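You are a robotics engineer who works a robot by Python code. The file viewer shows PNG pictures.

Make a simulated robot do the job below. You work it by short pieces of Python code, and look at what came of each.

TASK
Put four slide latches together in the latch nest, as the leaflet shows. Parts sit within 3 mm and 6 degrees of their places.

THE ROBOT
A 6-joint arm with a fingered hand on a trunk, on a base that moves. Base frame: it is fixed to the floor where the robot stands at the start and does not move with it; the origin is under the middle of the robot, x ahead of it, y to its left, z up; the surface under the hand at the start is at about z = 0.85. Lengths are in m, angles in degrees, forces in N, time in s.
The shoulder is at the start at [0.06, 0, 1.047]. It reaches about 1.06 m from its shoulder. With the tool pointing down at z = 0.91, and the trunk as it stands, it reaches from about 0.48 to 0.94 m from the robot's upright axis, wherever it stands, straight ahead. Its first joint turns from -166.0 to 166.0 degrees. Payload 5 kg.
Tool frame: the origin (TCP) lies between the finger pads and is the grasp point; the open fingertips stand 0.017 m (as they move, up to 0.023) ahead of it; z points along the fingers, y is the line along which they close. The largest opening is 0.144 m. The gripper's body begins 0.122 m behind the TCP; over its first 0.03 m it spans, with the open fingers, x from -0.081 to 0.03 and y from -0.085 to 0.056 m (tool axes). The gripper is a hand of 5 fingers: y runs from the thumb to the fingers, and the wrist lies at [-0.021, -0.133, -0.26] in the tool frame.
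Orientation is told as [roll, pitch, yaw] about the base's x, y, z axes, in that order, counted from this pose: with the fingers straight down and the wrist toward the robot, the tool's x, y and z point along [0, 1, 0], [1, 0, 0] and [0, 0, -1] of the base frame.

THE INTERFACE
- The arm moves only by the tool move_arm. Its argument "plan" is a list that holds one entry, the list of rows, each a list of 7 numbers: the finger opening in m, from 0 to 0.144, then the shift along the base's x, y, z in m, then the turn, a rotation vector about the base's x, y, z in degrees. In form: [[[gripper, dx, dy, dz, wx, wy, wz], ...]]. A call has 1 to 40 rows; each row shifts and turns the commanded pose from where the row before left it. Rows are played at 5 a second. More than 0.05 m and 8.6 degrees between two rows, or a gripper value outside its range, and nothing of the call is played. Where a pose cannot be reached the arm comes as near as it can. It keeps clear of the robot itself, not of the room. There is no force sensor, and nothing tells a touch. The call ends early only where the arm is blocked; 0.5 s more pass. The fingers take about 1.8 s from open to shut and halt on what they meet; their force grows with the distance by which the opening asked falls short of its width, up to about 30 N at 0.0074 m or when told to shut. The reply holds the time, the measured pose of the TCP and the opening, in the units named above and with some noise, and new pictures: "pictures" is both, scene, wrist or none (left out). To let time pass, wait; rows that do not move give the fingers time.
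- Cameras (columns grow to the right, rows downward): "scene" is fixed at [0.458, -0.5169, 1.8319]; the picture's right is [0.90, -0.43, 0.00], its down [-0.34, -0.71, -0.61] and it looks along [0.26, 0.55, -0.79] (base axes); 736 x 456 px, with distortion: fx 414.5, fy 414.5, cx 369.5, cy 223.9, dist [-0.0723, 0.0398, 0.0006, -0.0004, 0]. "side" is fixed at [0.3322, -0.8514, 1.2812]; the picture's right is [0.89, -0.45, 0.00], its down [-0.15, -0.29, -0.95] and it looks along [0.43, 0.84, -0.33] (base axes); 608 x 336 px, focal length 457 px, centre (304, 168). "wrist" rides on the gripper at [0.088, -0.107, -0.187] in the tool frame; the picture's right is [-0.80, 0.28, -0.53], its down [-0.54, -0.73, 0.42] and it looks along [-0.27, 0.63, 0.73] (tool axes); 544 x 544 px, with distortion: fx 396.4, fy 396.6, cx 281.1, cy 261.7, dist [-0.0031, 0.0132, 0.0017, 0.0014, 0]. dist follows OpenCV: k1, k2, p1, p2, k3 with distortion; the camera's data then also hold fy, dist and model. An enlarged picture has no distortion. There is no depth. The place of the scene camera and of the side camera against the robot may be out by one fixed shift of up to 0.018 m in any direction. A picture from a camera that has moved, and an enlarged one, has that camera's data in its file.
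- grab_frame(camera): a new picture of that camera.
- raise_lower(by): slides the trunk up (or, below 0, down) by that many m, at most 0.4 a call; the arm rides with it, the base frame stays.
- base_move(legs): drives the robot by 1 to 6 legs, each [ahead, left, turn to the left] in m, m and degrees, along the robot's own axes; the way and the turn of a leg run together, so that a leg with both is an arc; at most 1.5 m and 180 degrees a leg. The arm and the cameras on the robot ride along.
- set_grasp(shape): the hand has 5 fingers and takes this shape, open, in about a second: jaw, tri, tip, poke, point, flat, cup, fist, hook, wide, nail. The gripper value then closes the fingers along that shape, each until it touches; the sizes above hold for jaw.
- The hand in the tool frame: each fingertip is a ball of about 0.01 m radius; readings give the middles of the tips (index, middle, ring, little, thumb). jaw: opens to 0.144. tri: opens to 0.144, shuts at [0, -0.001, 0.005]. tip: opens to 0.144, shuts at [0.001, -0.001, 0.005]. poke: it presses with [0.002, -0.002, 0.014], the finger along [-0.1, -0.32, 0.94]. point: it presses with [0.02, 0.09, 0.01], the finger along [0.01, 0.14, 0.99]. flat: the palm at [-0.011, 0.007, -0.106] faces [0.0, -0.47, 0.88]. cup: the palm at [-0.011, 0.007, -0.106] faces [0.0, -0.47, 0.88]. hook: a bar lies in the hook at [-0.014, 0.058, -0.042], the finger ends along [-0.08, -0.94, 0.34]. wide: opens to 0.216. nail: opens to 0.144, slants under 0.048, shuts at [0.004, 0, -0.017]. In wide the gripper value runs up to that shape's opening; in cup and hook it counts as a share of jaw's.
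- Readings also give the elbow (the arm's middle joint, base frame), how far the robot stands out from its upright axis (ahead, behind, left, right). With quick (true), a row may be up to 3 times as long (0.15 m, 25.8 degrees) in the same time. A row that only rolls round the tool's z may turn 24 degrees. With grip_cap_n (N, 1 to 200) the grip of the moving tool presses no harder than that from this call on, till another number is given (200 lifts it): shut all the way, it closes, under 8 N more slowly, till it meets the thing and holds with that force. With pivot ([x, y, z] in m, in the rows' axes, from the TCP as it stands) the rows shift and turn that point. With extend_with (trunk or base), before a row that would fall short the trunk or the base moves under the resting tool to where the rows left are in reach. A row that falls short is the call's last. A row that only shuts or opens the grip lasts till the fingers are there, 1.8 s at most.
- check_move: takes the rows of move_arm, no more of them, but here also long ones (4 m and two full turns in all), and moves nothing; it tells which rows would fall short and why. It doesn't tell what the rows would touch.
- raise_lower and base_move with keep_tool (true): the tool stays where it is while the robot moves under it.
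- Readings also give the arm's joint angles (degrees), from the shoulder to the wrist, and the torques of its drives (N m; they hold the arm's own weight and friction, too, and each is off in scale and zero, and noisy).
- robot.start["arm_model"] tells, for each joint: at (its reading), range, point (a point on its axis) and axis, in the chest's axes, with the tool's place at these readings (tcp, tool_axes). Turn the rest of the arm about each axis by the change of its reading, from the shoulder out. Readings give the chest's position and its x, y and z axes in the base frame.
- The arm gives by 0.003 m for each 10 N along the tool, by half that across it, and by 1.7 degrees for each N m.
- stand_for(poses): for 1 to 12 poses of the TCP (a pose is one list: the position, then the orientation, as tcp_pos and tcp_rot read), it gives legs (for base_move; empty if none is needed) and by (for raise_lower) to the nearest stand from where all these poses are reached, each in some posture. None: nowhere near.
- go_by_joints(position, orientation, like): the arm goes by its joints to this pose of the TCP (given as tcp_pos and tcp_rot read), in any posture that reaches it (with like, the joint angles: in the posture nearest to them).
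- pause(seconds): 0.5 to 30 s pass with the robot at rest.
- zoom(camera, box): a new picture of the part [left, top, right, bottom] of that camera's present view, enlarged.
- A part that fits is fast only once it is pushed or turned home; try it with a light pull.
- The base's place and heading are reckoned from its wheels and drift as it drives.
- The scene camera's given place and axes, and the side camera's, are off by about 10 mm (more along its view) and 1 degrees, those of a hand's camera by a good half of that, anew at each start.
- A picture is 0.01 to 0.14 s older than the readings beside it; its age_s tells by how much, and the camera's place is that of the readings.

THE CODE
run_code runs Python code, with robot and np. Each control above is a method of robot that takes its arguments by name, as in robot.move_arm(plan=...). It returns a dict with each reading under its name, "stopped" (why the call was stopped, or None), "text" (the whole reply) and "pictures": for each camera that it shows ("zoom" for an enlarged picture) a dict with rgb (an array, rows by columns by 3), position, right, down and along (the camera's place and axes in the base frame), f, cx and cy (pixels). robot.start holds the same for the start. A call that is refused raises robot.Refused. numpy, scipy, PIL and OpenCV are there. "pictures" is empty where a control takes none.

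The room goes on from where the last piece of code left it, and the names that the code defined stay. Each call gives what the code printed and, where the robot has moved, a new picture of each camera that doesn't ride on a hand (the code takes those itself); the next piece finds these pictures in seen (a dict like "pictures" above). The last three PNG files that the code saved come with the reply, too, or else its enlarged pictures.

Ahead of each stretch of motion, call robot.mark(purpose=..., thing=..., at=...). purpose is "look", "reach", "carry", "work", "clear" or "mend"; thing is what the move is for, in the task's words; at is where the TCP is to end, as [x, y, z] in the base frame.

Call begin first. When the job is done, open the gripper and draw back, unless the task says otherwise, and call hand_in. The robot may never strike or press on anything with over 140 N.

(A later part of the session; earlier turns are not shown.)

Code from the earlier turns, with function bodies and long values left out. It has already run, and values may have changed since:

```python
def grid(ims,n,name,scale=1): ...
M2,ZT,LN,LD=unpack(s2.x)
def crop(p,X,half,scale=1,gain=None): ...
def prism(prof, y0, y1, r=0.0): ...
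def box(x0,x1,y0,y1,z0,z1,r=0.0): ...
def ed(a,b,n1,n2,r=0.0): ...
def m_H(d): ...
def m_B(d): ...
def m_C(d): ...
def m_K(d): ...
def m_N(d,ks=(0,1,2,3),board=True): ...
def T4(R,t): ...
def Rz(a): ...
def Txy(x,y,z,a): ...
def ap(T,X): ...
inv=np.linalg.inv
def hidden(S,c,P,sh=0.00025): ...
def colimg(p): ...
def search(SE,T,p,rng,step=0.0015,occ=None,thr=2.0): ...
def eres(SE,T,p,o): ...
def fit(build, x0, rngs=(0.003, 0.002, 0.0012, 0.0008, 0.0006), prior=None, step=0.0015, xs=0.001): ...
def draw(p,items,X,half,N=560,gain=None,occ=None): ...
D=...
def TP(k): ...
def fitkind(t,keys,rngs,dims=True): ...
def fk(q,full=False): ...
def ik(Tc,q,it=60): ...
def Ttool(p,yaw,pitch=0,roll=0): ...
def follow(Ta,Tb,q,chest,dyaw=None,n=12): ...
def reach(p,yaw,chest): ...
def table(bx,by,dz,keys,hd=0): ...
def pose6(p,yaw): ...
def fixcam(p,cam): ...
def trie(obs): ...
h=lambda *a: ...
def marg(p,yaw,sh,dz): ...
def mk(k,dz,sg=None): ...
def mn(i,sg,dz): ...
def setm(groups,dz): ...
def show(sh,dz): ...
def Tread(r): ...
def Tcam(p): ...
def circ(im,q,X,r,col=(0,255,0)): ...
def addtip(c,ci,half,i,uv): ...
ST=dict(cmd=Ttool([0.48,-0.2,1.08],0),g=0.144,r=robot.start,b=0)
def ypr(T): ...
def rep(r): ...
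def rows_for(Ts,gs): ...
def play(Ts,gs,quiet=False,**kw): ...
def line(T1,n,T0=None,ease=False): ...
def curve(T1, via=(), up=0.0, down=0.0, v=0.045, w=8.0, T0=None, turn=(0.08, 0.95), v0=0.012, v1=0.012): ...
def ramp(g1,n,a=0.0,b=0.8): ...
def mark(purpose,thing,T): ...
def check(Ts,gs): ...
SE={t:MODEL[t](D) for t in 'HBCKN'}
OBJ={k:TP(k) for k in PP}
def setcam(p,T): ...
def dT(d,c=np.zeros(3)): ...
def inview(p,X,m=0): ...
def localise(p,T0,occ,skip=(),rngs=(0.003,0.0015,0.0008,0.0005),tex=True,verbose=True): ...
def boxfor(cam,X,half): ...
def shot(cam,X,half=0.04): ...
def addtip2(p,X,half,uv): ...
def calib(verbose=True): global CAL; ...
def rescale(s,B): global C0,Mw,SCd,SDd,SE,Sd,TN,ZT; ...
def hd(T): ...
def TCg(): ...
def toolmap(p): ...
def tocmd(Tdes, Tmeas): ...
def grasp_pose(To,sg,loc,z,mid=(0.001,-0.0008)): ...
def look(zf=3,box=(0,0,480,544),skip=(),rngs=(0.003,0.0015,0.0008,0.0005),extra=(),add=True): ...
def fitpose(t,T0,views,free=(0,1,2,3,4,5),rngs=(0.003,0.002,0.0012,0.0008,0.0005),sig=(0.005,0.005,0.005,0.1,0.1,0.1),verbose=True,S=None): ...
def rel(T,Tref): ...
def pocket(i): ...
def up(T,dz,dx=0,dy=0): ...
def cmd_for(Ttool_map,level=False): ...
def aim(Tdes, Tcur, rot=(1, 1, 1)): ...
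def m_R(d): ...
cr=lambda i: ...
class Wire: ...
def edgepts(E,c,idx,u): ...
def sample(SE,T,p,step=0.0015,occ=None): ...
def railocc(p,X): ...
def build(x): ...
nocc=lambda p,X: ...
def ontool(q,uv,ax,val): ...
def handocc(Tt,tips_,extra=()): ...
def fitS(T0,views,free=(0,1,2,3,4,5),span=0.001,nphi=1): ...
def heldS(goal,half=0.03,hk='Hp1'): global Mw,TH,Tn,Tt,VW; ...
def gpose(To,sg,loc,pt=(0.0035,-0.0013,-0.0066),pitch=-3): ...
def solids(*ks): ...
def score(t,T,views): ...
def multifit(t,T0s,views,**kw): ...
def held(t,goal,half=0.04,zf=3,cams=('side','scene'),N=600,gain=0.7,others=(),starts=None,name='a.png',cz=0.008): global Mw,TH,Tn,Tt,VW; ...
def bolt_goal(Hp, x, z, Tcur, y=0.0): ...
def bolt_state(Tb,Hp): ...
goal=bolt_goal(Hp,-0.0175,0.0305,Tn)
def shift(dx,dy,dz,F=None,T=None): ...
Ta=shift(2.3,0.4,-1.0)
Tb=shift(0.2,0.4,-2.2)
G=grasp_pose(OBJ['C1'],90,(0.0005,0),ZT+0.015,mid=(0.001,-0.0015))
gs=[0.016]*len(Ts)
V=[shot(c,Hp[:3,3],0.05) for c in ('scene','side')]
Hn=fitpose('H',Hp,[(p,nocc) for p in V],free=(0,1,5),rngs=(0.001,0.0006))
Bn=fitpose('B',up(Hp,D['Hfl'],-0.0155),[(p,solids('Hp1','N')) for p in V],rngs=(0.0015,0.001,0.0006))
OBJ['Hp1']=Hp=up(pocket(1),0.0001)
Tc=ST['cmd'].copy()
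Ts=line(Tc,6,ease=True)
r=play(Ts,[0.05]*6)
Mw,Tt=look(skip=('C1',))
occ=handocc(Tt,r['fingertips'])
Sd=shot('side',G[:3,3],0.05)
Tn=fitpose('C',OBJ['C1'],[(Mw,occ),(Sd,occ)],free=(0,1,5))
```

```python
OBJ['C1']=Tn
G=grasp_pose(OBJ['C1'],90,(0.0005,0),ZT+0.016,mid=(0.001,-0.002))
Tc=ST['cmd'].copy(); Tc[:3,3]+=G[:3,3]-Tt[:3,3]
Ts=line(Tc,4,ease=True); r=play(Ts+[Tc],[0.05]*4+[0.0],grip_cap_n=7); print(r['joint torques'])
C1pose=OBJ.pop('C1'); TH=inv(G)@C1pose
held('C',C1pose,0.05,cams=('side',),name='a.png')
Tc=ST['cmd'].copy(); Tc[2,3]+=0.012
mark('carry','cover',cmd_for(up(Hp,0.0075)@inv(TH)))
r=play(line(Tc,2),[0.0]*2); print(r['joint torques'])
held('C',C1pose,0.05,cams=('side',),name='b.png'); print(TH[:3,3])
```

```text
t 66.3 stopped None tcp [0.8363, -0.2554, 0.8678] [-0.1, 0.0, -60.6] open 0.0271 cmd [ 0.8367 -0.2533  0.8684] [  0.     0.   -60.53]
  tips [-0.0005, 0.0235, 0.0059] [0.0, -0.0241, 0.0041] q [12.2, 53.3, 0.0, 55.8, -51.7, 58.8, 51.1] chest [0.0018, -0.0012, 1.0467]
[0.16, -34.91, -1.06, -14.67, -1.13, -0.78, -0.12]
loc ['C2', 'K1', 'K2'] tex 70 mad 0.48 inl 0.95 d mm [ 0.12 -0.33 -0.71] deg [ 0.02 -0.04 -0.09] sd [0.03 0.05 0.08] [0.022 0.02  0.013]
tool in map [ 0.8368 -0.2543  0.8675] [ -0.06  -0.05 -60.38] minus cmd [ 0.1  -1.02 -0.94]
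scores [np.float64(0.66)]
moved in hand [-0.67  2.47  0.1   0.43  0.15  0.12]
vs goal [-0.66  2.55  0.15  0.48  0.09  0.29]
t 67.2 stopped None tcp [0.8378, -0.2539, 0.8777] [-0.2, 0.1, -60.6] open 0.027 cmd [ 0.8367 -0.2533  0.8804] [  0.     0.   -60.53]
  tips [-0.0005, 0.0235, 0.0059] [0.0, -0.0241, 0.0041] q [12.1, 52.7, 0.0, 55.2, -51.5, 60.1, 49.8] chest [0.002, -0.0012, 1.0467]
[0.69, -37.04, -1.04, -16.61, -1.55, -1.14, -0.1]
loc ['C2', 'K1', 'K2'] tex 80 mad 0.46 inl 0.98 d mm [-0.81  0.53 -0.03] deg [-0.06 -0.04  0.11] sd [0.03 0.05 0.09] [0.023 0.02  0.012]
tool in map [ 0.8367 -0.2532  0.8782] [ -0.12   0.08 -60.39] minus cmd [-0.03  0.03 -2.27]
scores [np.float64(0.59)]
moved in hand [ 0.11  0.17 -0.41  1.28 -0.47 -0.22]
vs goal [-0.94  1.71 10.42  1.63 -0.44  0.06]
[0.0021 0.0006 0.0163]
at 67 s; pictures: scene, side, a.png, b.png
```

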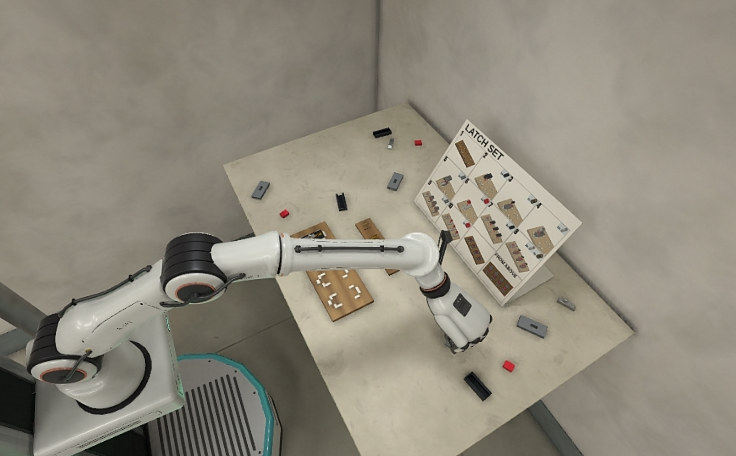

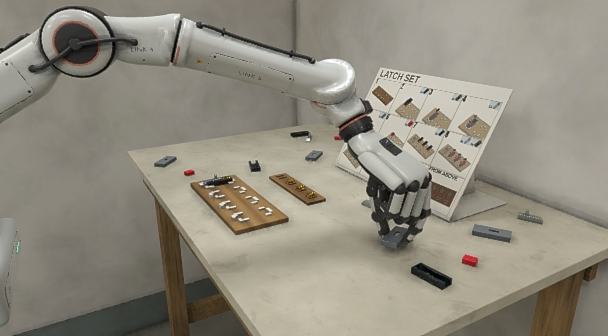

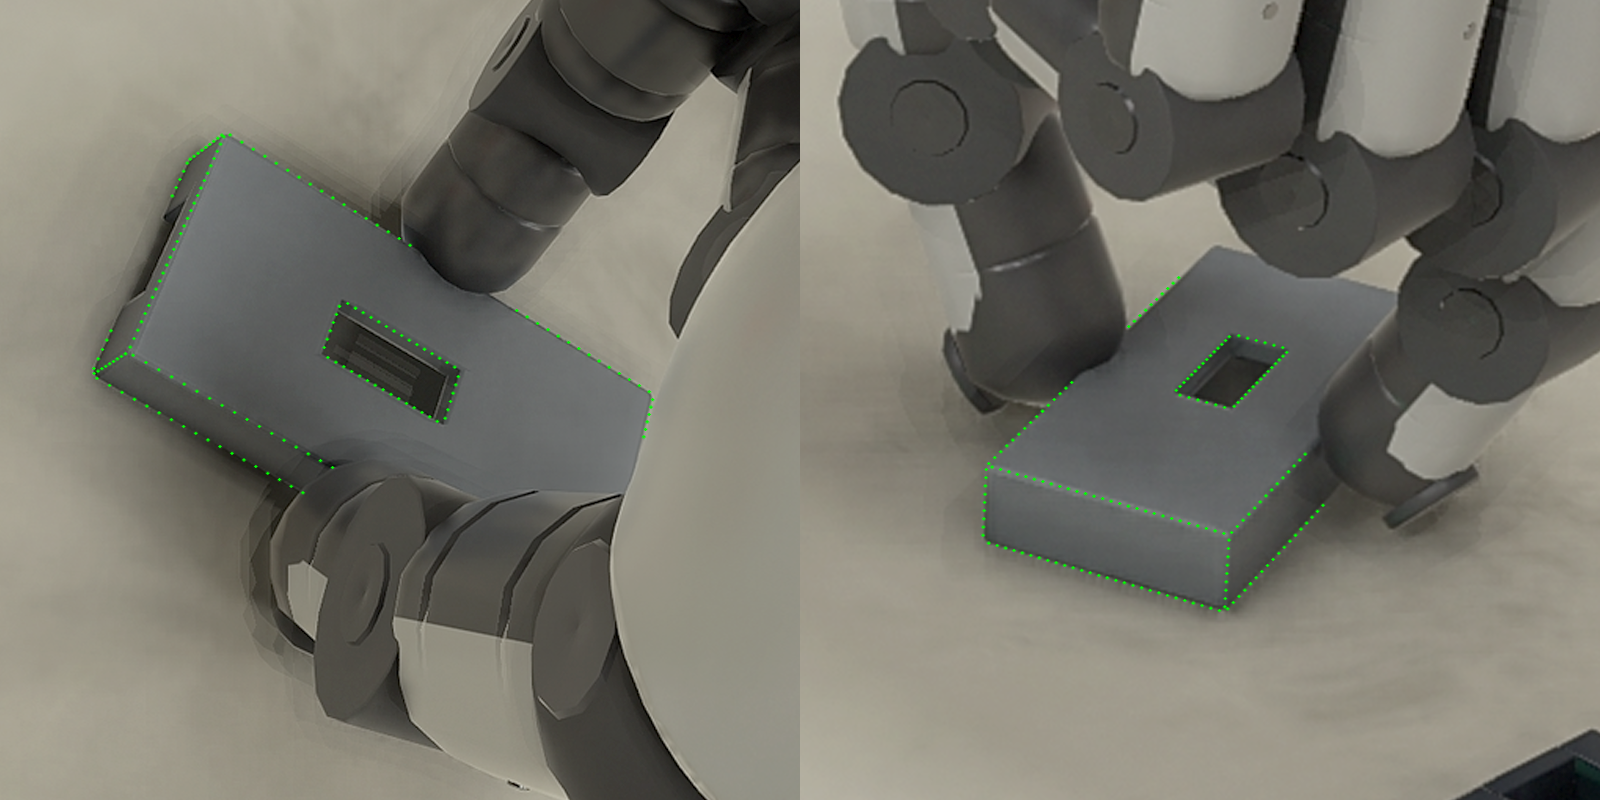

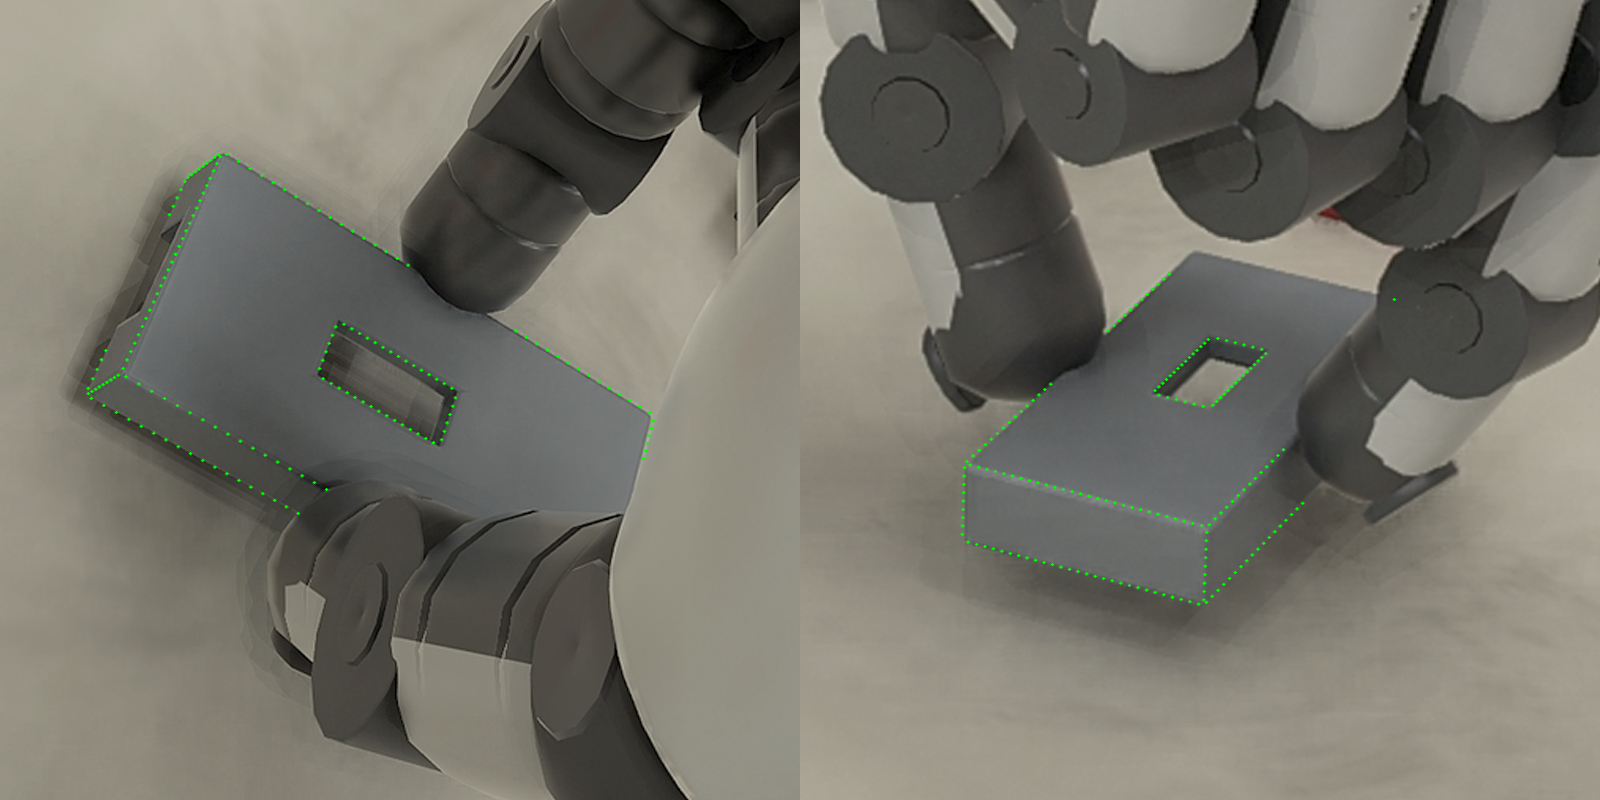

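```python
goal=up(Hp,0.0075); Tc=cmd_for(up(Hp,0.030)@inv(TH),level=True); print(ypr(Tc))
Ts=curve(Tc,up=0.06,down=0.025,v0=0.008,v1=0.006,w=8.2); print(len(Ts))
if check(Ts,[0]*len(Ts)): r=play(Ts,[0]*len(Ts))
held('C',goal,0.05,others=())
def refit_base(i,extra,bolt=True,name='b.png'):
    global Hp
    hk,bk=f'Hp{i}',f'Bp{i}'
    occ=handocc(Tt,ST['r']['fingertips'],extra+[(SE['N'][0],OBJ['N'])]+([(SE['B'][0],OBJ[bk])] if bolt else []))
    Hn=fitpose('H',OBJ[hk],[(p,occ) for p in VW],free=(0,1,5),rngs=(0.001,0.0007,0.0005),sig=(0.001,0.001,0.001,0.1,0.1,0.01)); print('housing',rel(Hn,pocket(i))); OBJ[hk]=Hp=Hn; items=[(SE['H'],Hn)]
    if bolt:
        occ2=handocc(Tt,ST['r']['fingertips'],extra+[(SE['N'][0],OBJ['N']),(SE['H'][0],Hn)])
        Bn=fitpose('B',OBJ[bk],[(p,occ2) for p in VW],free=(0,1,5),rngs=(0.001,0.0007,0.0005),sig=(0.001,0.001,0.001,0.1,0.1,0.01)); print('bolt',rel(Bn,Hp)); OBJ[bk]=Bn
    ims=[]
    for p in VW[:2]:
        a=draw(p,items,ap(Hp,[0,0,0.012]),0.05,800,0.6,occ)
        if bolt: b=draw(p,[(SE['B'],Bn)],ap(Hp,[0,0,0.012]),0.05,800,0.6,occ2); a=np.where((b[...,1:2].astype(int)-b[...,0:1]>100),b,a)
        ims.append(a)
    grid(ims,2,name)
refit_base(1,[(SE['C'][0],Tn)])
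```

```text
[ 0.      0.     93.8047]
23
t 72.8 stopped None tcp [0.6236, 0.1745, 0.9086] [0.1, 0.0, 93.7] open 0.028 cmd [0.6242 0.1774 0.9103] [ 0.   0.  93.8]
  tips [-0.0005, 0.0235, 0.0059] [-0.0005, -0.0226, 0.0044] q [-4.0, 30.8, 0.0, 87.6, 18.1, 79.8, -130.5] chest [0.0018, 0.0018, 1.0462]
loc ['C4', 'K3', 'N', 'Hp1', 'Bp1'] tex 29 mad 0.73 inl 0.89 d mm [0.48 2.03 0.98] deg [0.05 0.05 0.03] sd [0.03 0.02 0.05] [0.015 0.029 0.007]
tool in map [0.6236 0.1761 0.9089] [ 0.11 -0.1  93.89] minus cmd [-0.62 -1.32 -1.44]
scores [np.float64(0.6)]
moved in hand [ 0.25  0.56 -0.78 -0.47  0.53  0.89]
vs goal [ 0.66  0.76 20.91  1.35  0.29  0.99]
fit H 390 0.62 0.94 sd [0.03 0.03 0.05]
housing [0.38 0.7  0.1  0.   0.   0.44]
fit B 276 0.87 0.96 sd [0.03 0.07 0.09]
bolt [-15.98   0.04   2.76   0.     0.     1.47]
at 73 s; pictures: scene, side, a.png, b.png
```

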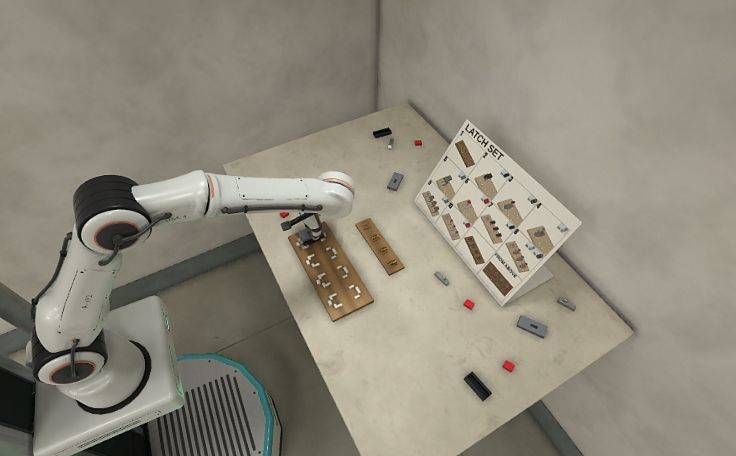

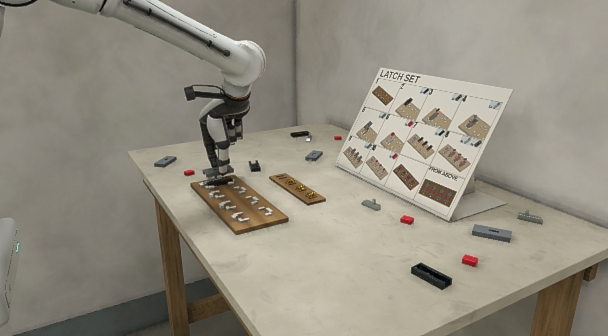

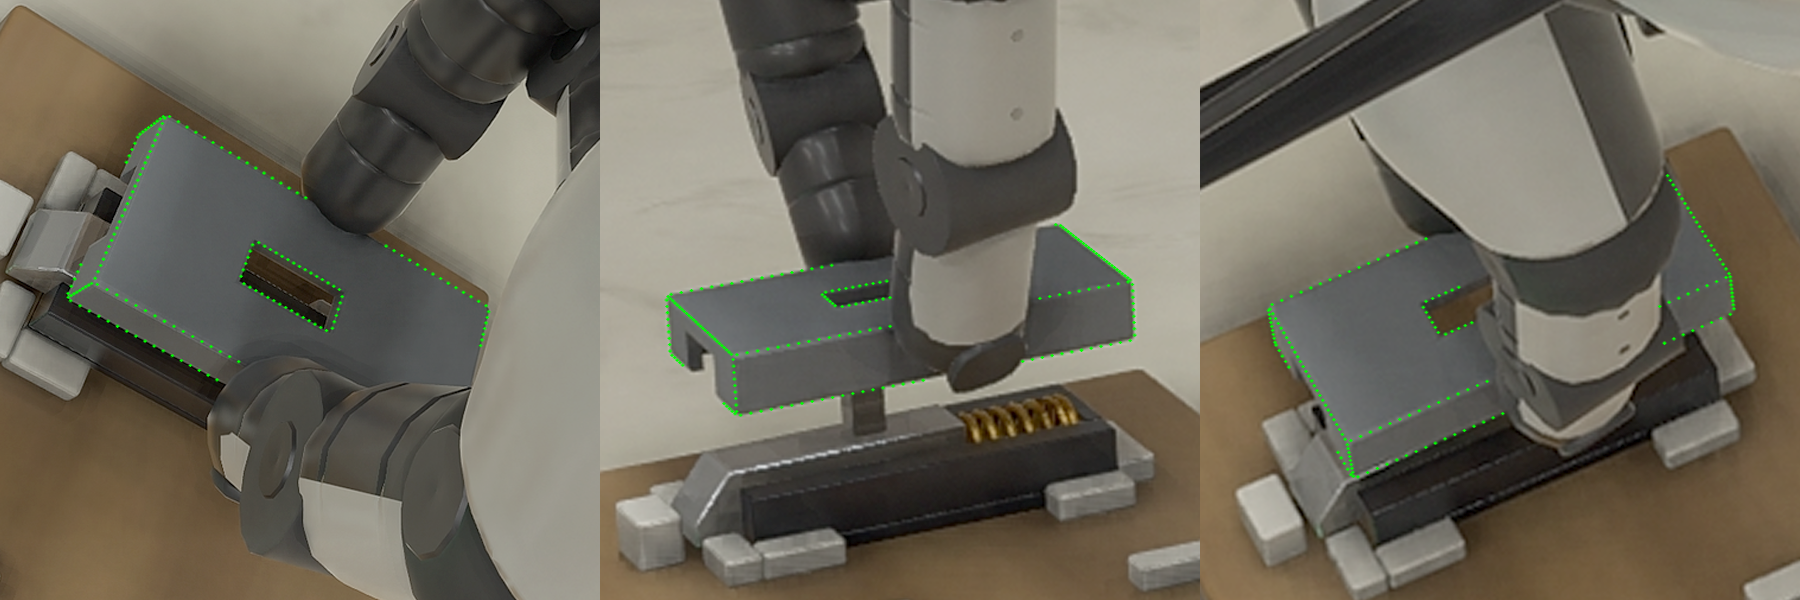

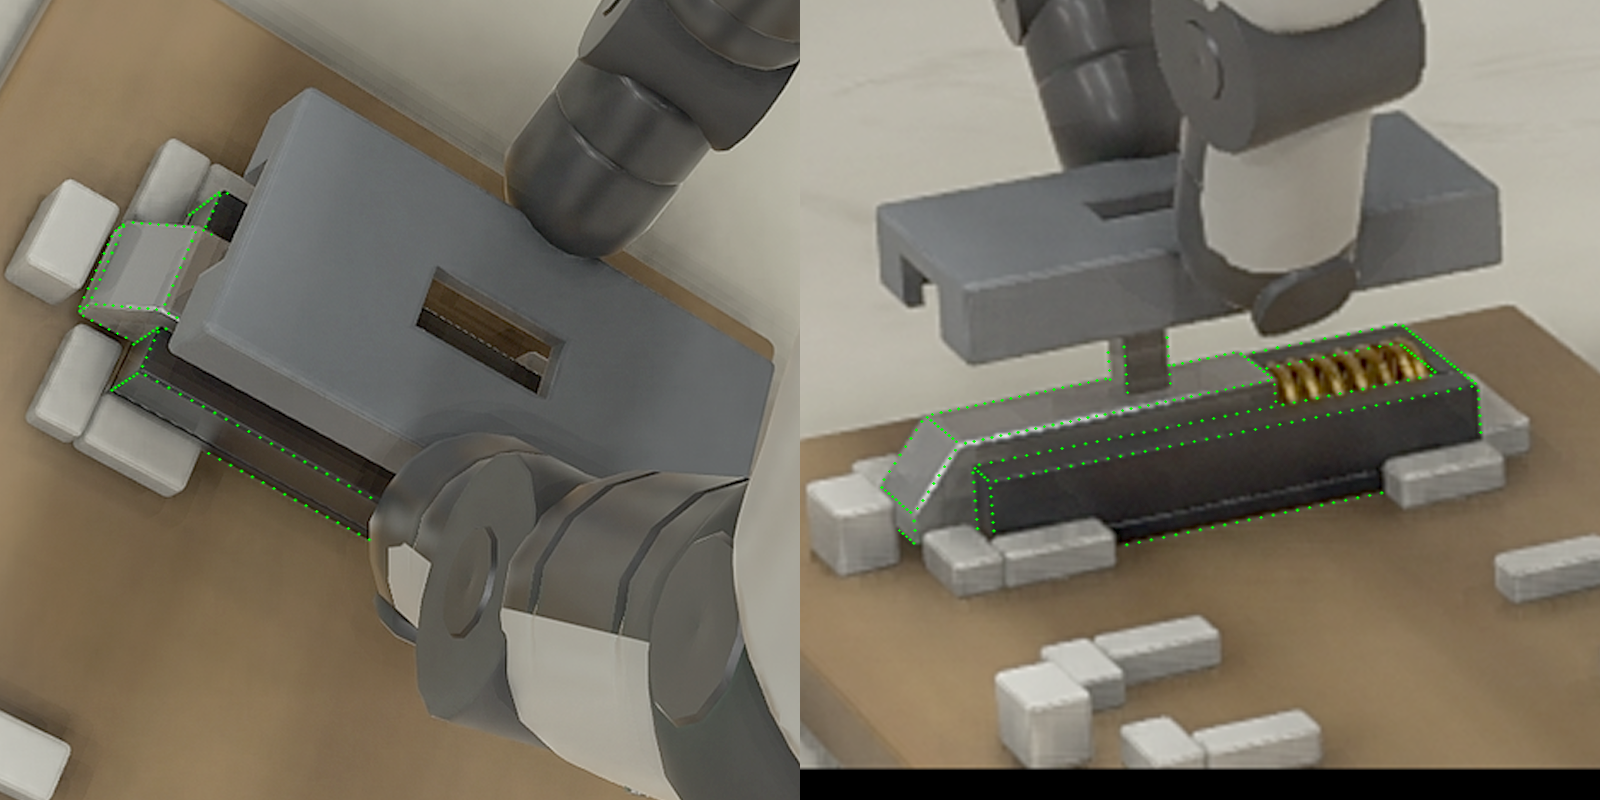

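```python
goal=up(Hp,0.0075); Tc=aim(up(Hp,0.0188),Tn,(0.7,0,1))
r=play(line(Tc,3,ease=True),[0]*3)
held('C',goal,0.05,others=('Bp1',))
```

```text
t 73.7 stopped None tcp [0.6235, 0.1763, 0.8984] [0.2, 0.7, 93.2] open 0.0278 cmd [0.6239 0.1776 0.9007] [-0.01  0.94 93.25]
  tips [-0.0005, 0.0235, 0.0059] [0.0009, -0.0231, 0.0036] q [-4.5, 31.1, 0.0, 88.3, 18.4, 77.9, -129.4] chest [0.0019, 0.0019, 1.0462]
loc ['C4', 'K3', 'N', 'Hp1', 'Bp1'] tex 38 mad 0.64 inl 0.90 d mm [2.53 1.19 0.18] deg [-0.11  0.08 -0.06] sd [0.03 0.02 0.05] [0.015 0.028 0.007]
tool in map [0.6232 0.1773 0.8996] [ 0.17  0.7  93.38] minus cmd [-0.74 -0.32 -1.15]
scores [np.float64(0.61)]
moved in hand [-0.45  0.28 -0.39  1.21  0.07 -1.64]
vs goal [-0.51  1.32 11.2   1.74  0.45 -1.6 ]
at 74 s; pictures: scene, side, a.png
```

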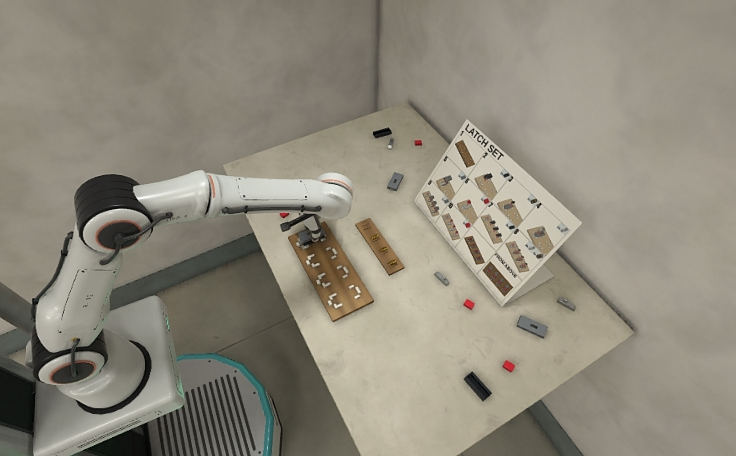

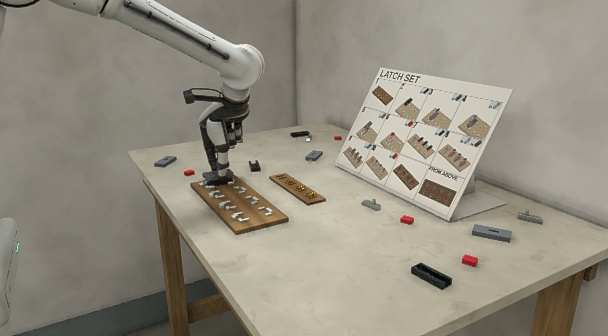

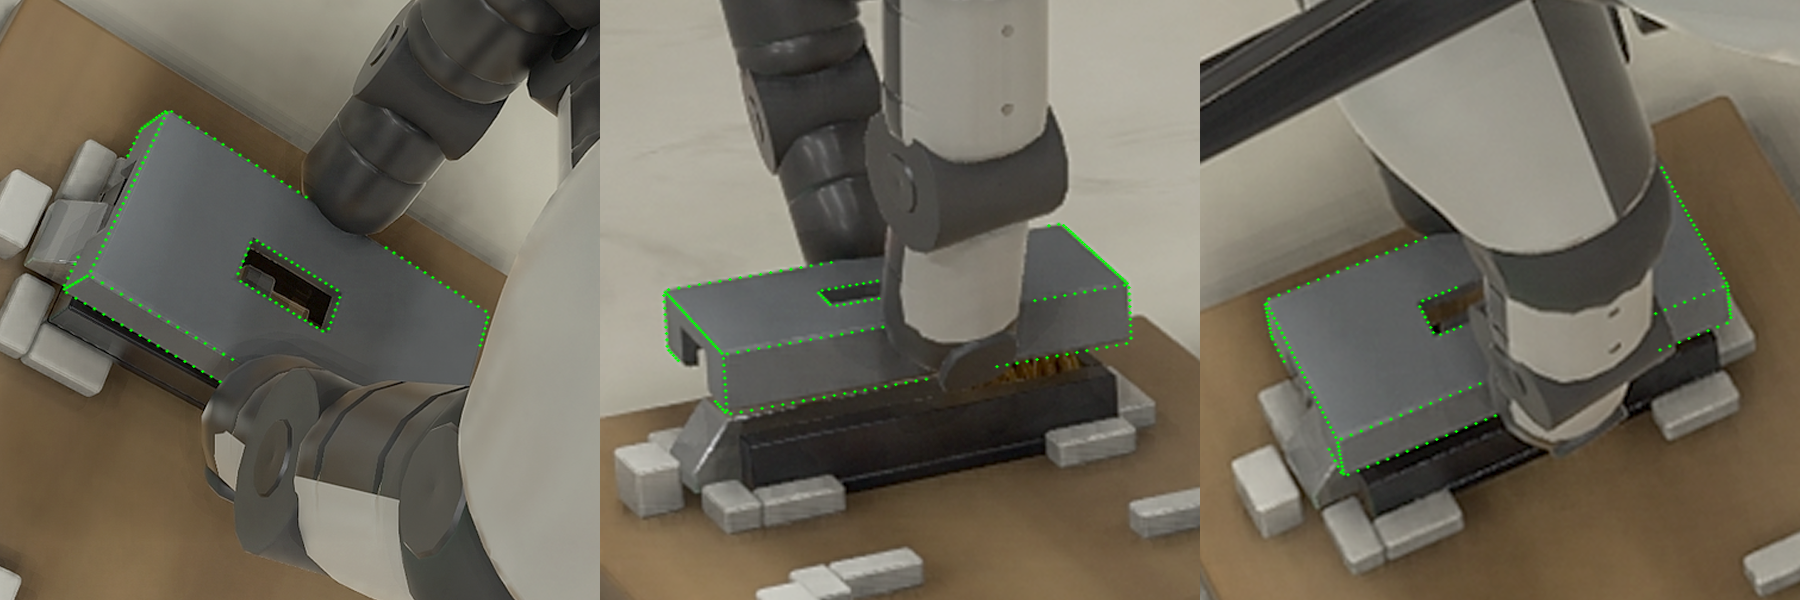

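```python
Ta=aim(up(Hp,0.0185),Tn,(0.6,0,1)); Tb=aim(up(Hp,0.0132),Tn,(0.6,0,1))
r=play(line(Ta,2)+line(Tb,2,Ta),[0]*4)
held('C',goal,0.05,others=('Bp1',))
```

```text
t 75.0 stopped None tcp [0.6243, 0.1752, 0.8939] [0.0, 1.9, 94.8] open 0.0275 cmd [0.6245 0.1767 0.8952] [-0.01  1.99 94.86]
  tips [-0.0005, 0.0235, 0.0059] [-0.0005, -0.0235, 0.0044] q [-4.9, 31.8, 0.0, 87.6, 16.8, 78.2, -130.1] chest [0.0018, 0.0018, 1.0462]
loc ['C4', 'K3', 'N', 'Hp1', 'Bp1'] tex 41 mad 0.63 inl 0.90 d mm [1.52 0.76 0.14] deg [-0.06  0.02 -0.05] sd [0.03 0.02 0.05] [0.015 0.03  0.007]
tool in map [0.6236 0.1754 0.8942] [ 0.    1.98 95.1 ] minus cmd [-0.92 -1.29 -1.04]
scores [np.float64(0.63)]
moved in hand [-0.21 -0.25  0.26 -0.32  1.99  0.71]
vs goal [-0.41 -1.28  6.05  0.15  2.24  0.84]
at 75 s; pictures: scene, side, a.png
```

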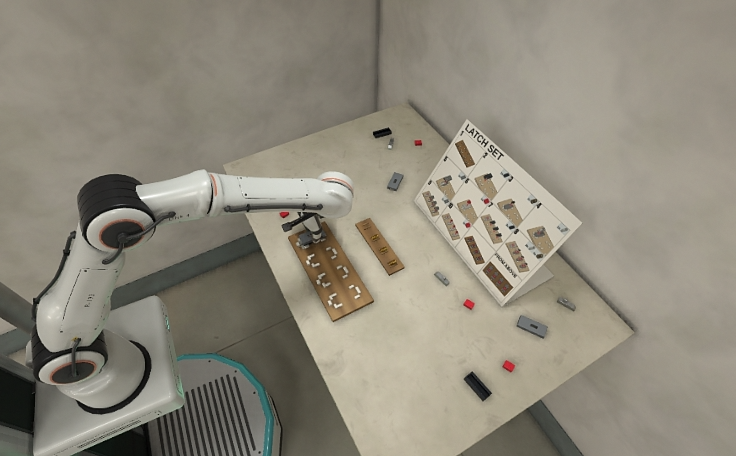

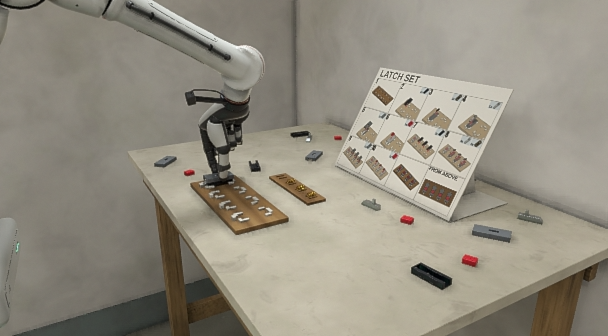

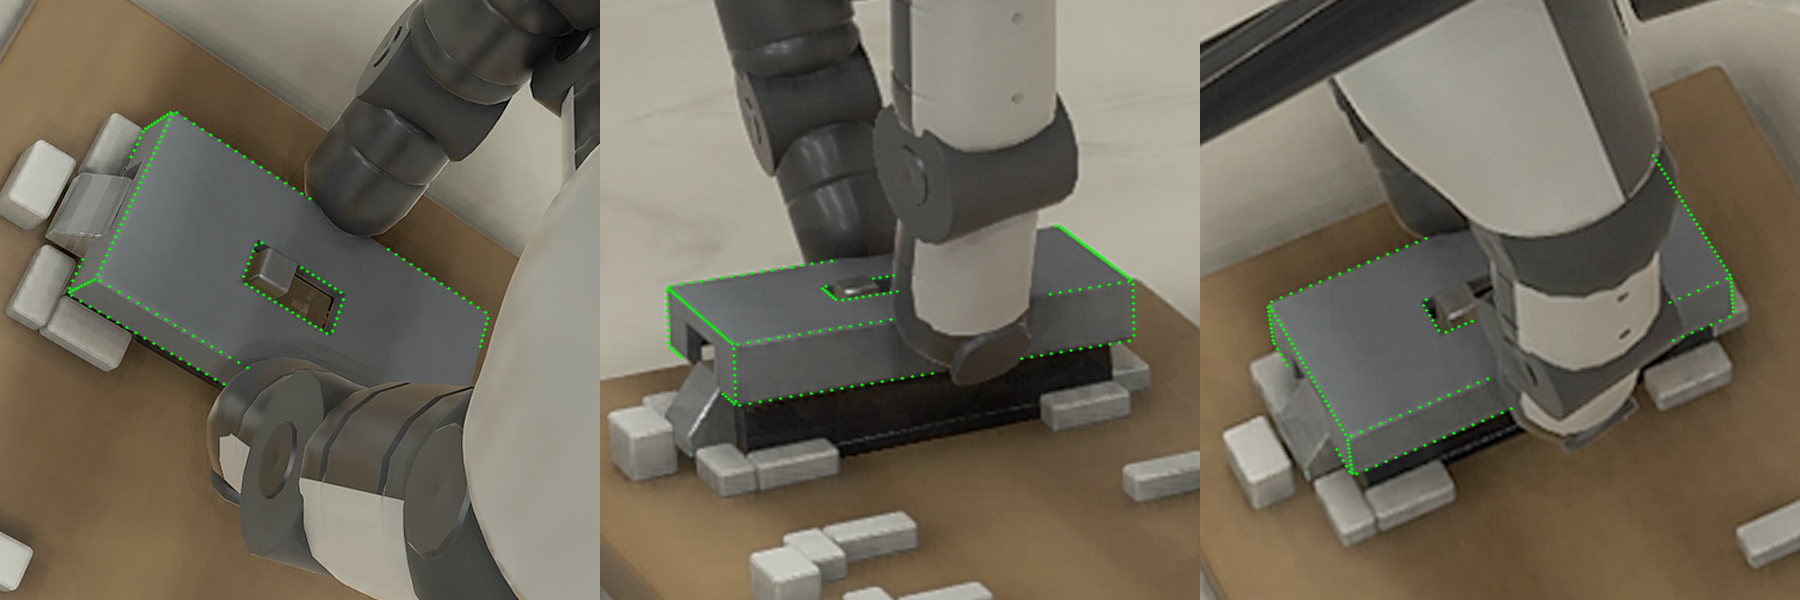

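```python
r=play(line(shift(0.4,1.2,-0.2),2),[0]*2)
held('C',goal,0.05,others=('Bp1',)); refit_base(1,[(SE['C'][0],Tn)],bolt=False); print(rel(Tn,Hp))
```

```text
t 75.6 stopped None tcp [0.6234, 0.1757, 0.8933] [0.0, 1.9, 94.8] open 0.0275 cmd [0.6248 0.1779 0.895 ] [-0.01  1.99 94.86]
  tips [-0.0005, 0.0235, 0.0059] [-0.0005, -0.0235, 0.0044] q [-5.1, 31.8, 0.0, 87.6, 16.9, 78.1, -129.9] chest [0.0018, 0.0019, 1.0462]
loc ['C4', 'K3', 'N', 'Hp1', 'Bp1'] tex 39 mad 0.61 inl 0.89 d mm [2.16 0.56 0.2 ] deg [-0.12 -0.08 -0.01] sd [0.03 0.02 0.05] [0.014 0.029 0.007]
tool in map [0.6235 0.177  0.8941] [-0.02  1.98 95.05] minus cmd [-1.37 -0.91 -0.97]
scores [np.float64(0.62)]
moved in hand [ 0.44  0.08 -0.19  0.05 -1.82  0.18]
vs goal [0.01 0.42 5.72 0.21 0.4  0.97]
fit H 139 0.82 0.77 sd [0.06 0.06 0.11]
housing [0.36 0.67 0.1  0.   0.   0.51]
[ 0.03  0.45 13.22  0.21  0.4   0.89]
at 76 s; pictures: scene, side, a.png, b.png
```

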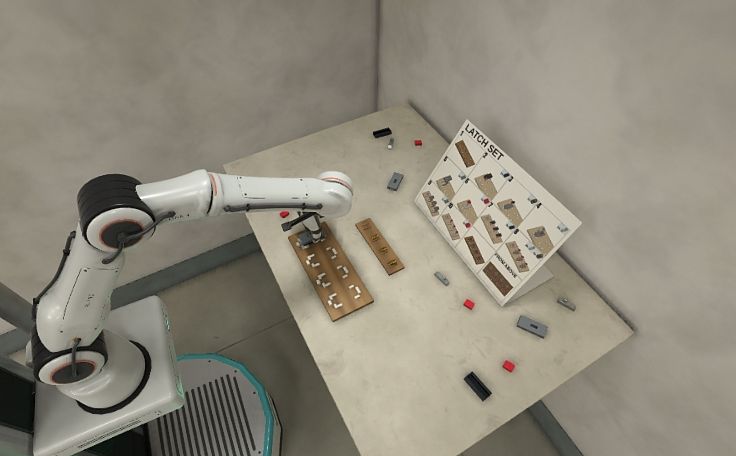

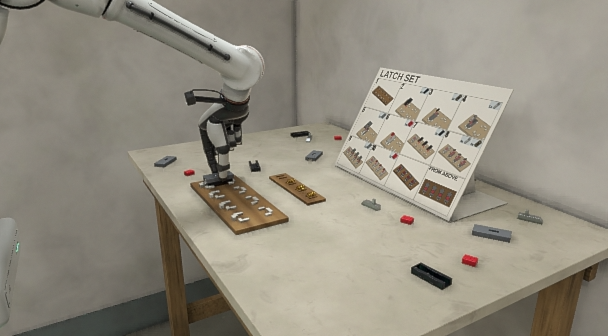

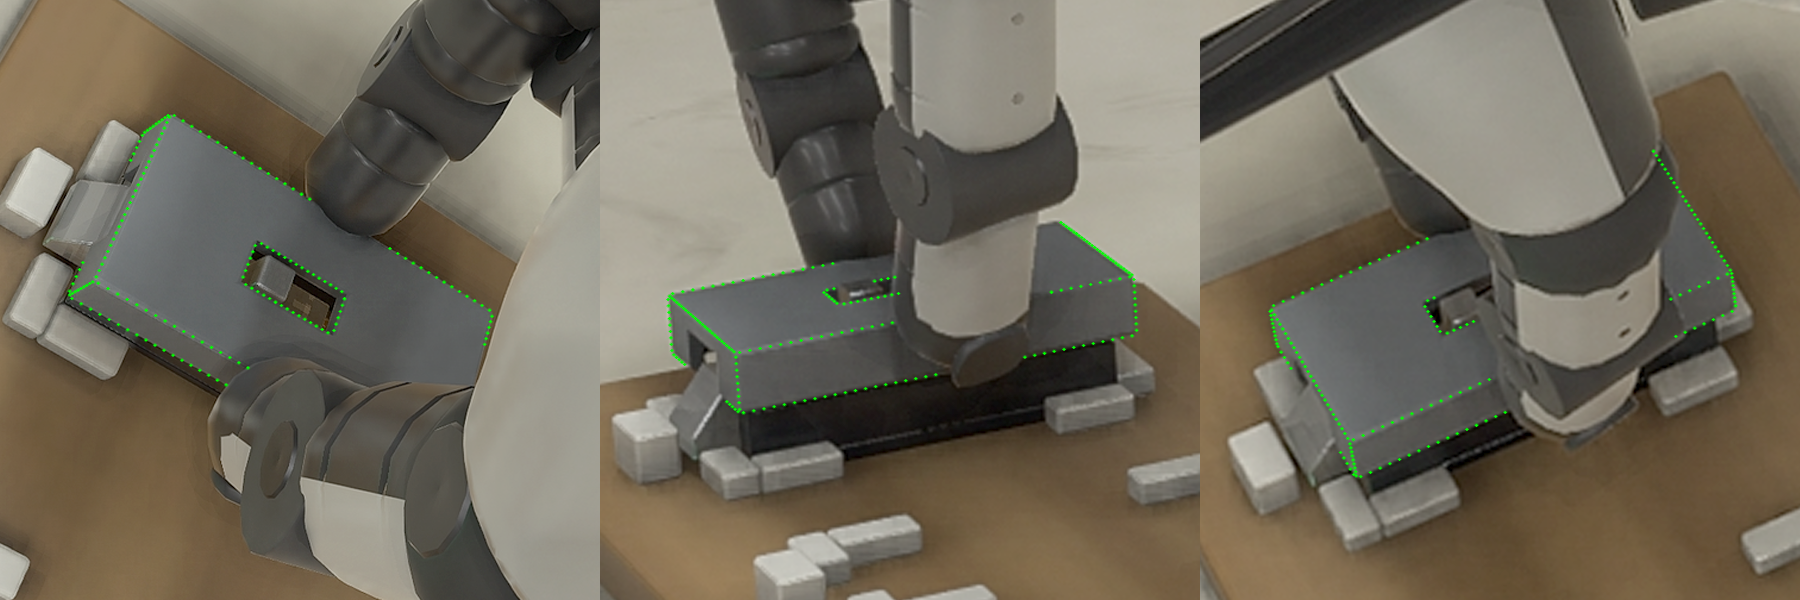

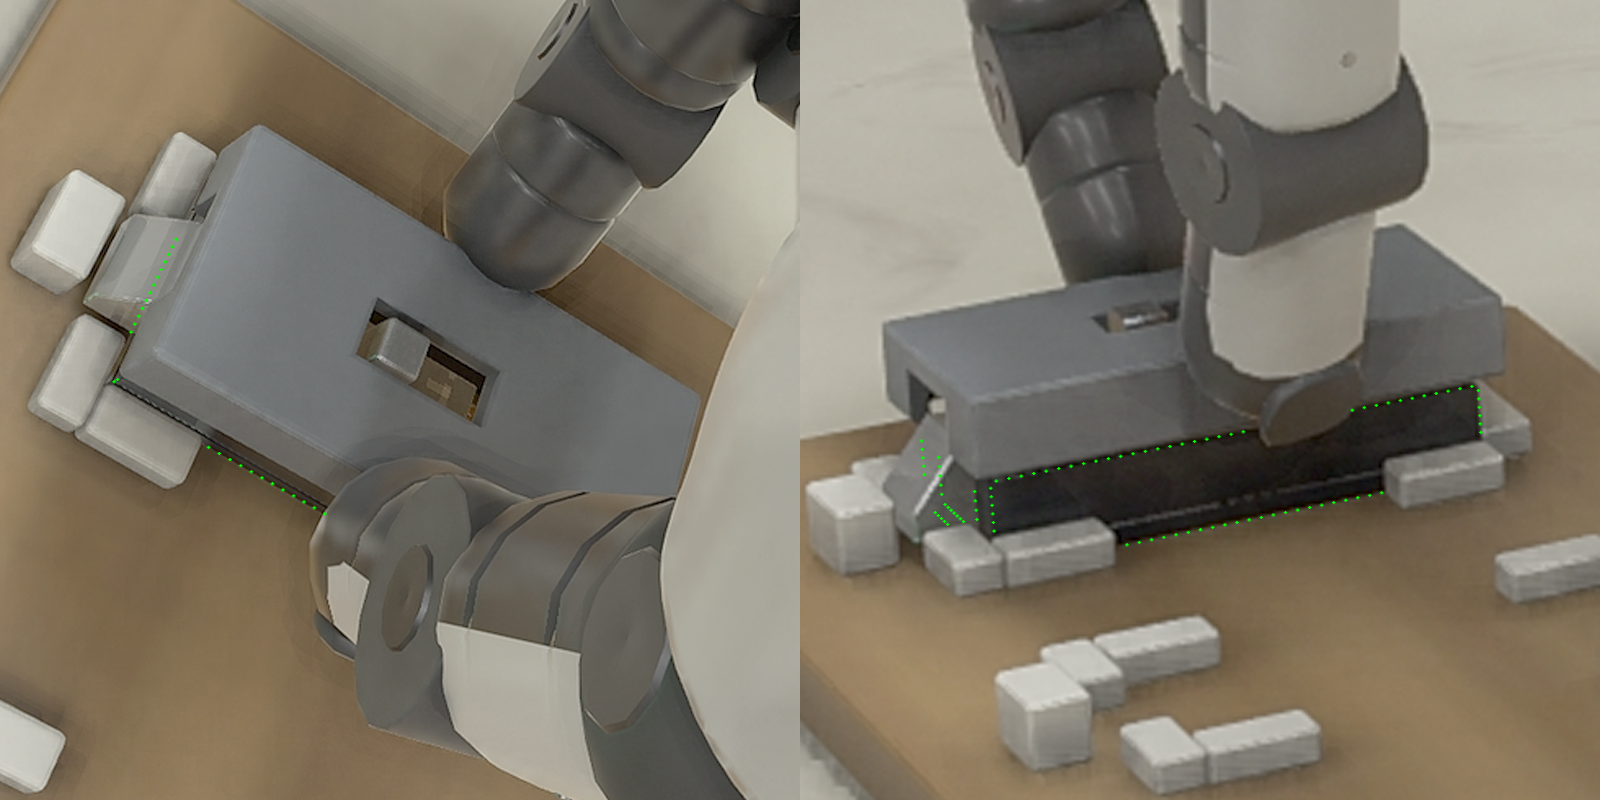

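```python
r=play(line(shift(0.0,-0.3,-4.5),3),[0]*3); print(r['joint torques'])
held('C',goal,0.05,others=('Bp1',),starts=[[0,0,0.002,0,a,0] for a in (-0.06,0,0.06)]); print(rel(Tn,Hp))
```

```text
t 76.5 stopped None tcp [0.6252, 0.1747, 0.8887] [0.1, 2.0, 94.8] open 0.0275 cmd [0.6249 0.1776 0.8905] [-0.01  1.99 94.86]
  tips [-0.0005, 0.0235, 0.0059] [-0.0005, -0.0235, 0.0044] q [-5.1, 32.2, 0.0, 87.6, 17.1, 77.7, -130.0] chest [0.0019, 0.0018, 1.0462]
[0.6, -29.26, -1.13, -13.46, 2.27, 1.32, -0.12]
loc ['C4', 'K3', 'N', 'Bp1'] tex 33 mad 0.63 inl 0.89 d mm [ 0.97  1.35 -0.55] deg [-0.07 -0.01 -0.05] sd [0.02 0.02 0.05] [0.015 0.03  0.007]
tool in map [0.6241 0.1767 0.8895] [ 0.03  2.01 95.05] minus cmd [-0.81 -0.93 -1.02]
scores [np.float64(0.59), np.float64(0.59), np.float64(0.59), np.float64(0.59)]
moved in hand [-0.36 -0.14  0.17 -0.11  0.71 -0.65]
vs goal [ 0.2  -0.09  1.34  0.07  1.16  0.32]
[ 0.22 -0.06  8.84  0.07  1.16  0.24]
at 76 s; pictures: scene, side, a.png
```

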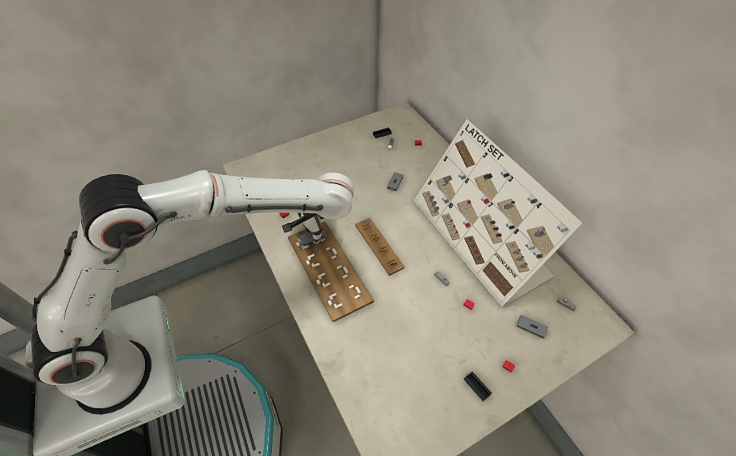

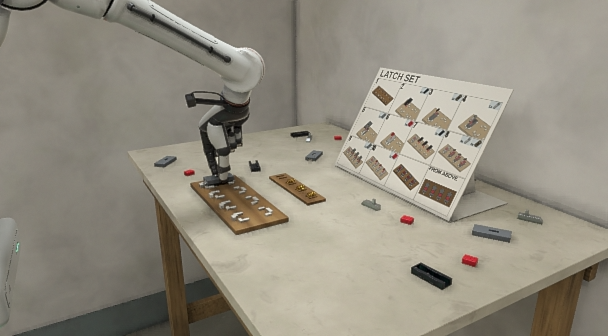

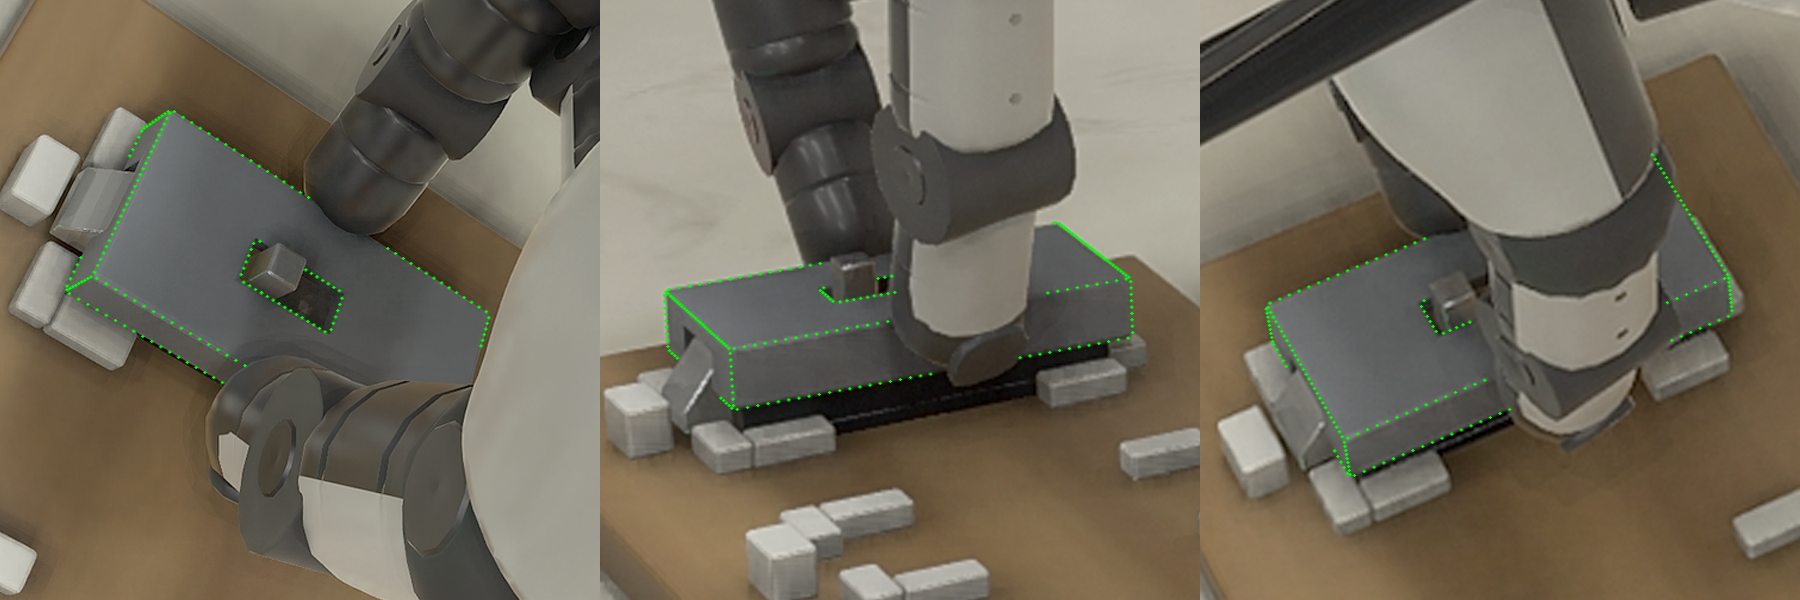

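```python
mark('work','cover',shift(0,0,-4))
r=play(line(shift(0.0,0,-4.0),3),[0]*3); print(r['joint torques'])
held('C',goal,0.05,others=('Bp1',),starts=[[0,0,0.002,0,a,0] for a in (-0.03,0,0.03)]); print(rel(Tn,Hp))
```

```text
t 77.3 stopped None tcp [0.6254, 0.1756, 0.8881] [0.0, 1.9, 94.7] open 0.0276 cmd [0.6249 0.1776 0.8865] [-0.01  1.99 94.86]
  tips [-0.0005, 0.0235, 0.0059] [-0.0005, -0.0235, 0.0044] q [-5.1, 32.3, 0.0, 87.7, 17.3, 77.4, -130.1] chest [0.0014, 0.0017, 1.0463]
[0.62, -25.38, -1.05, -12.41, 1.56, 0.7, -0.22]
loc ['C4', 'K3', 'N', 'Bp1'] tex 34 mad 0.65 inl 0.89 d mm [ 1.43  1.73 -1.05] deg [-0.14 -0.05  0.04] sd [0.03 0.02 0.05] [0.015 0.033 0.007]
tool in map [0.6239 0.1766 0.8879] [-0.06  1.98 95.01] minus cmd [-0.92 -1.02  1.4 ]
scores [np.float64(0.59), np.float64(0.59), np.float64(0.59), np.float64(0.59)]
moved in hand [-0.03  0.11  0.94 -0.1  -1.04 -0.05]
vs goal [ 0.1  -0.05  0.7  -0.    0.03  0.22]
[ 0.12 -0.02  8.2  -0.    0.03  0.15]
at 77 s; pictures: scene, side, a.png
```

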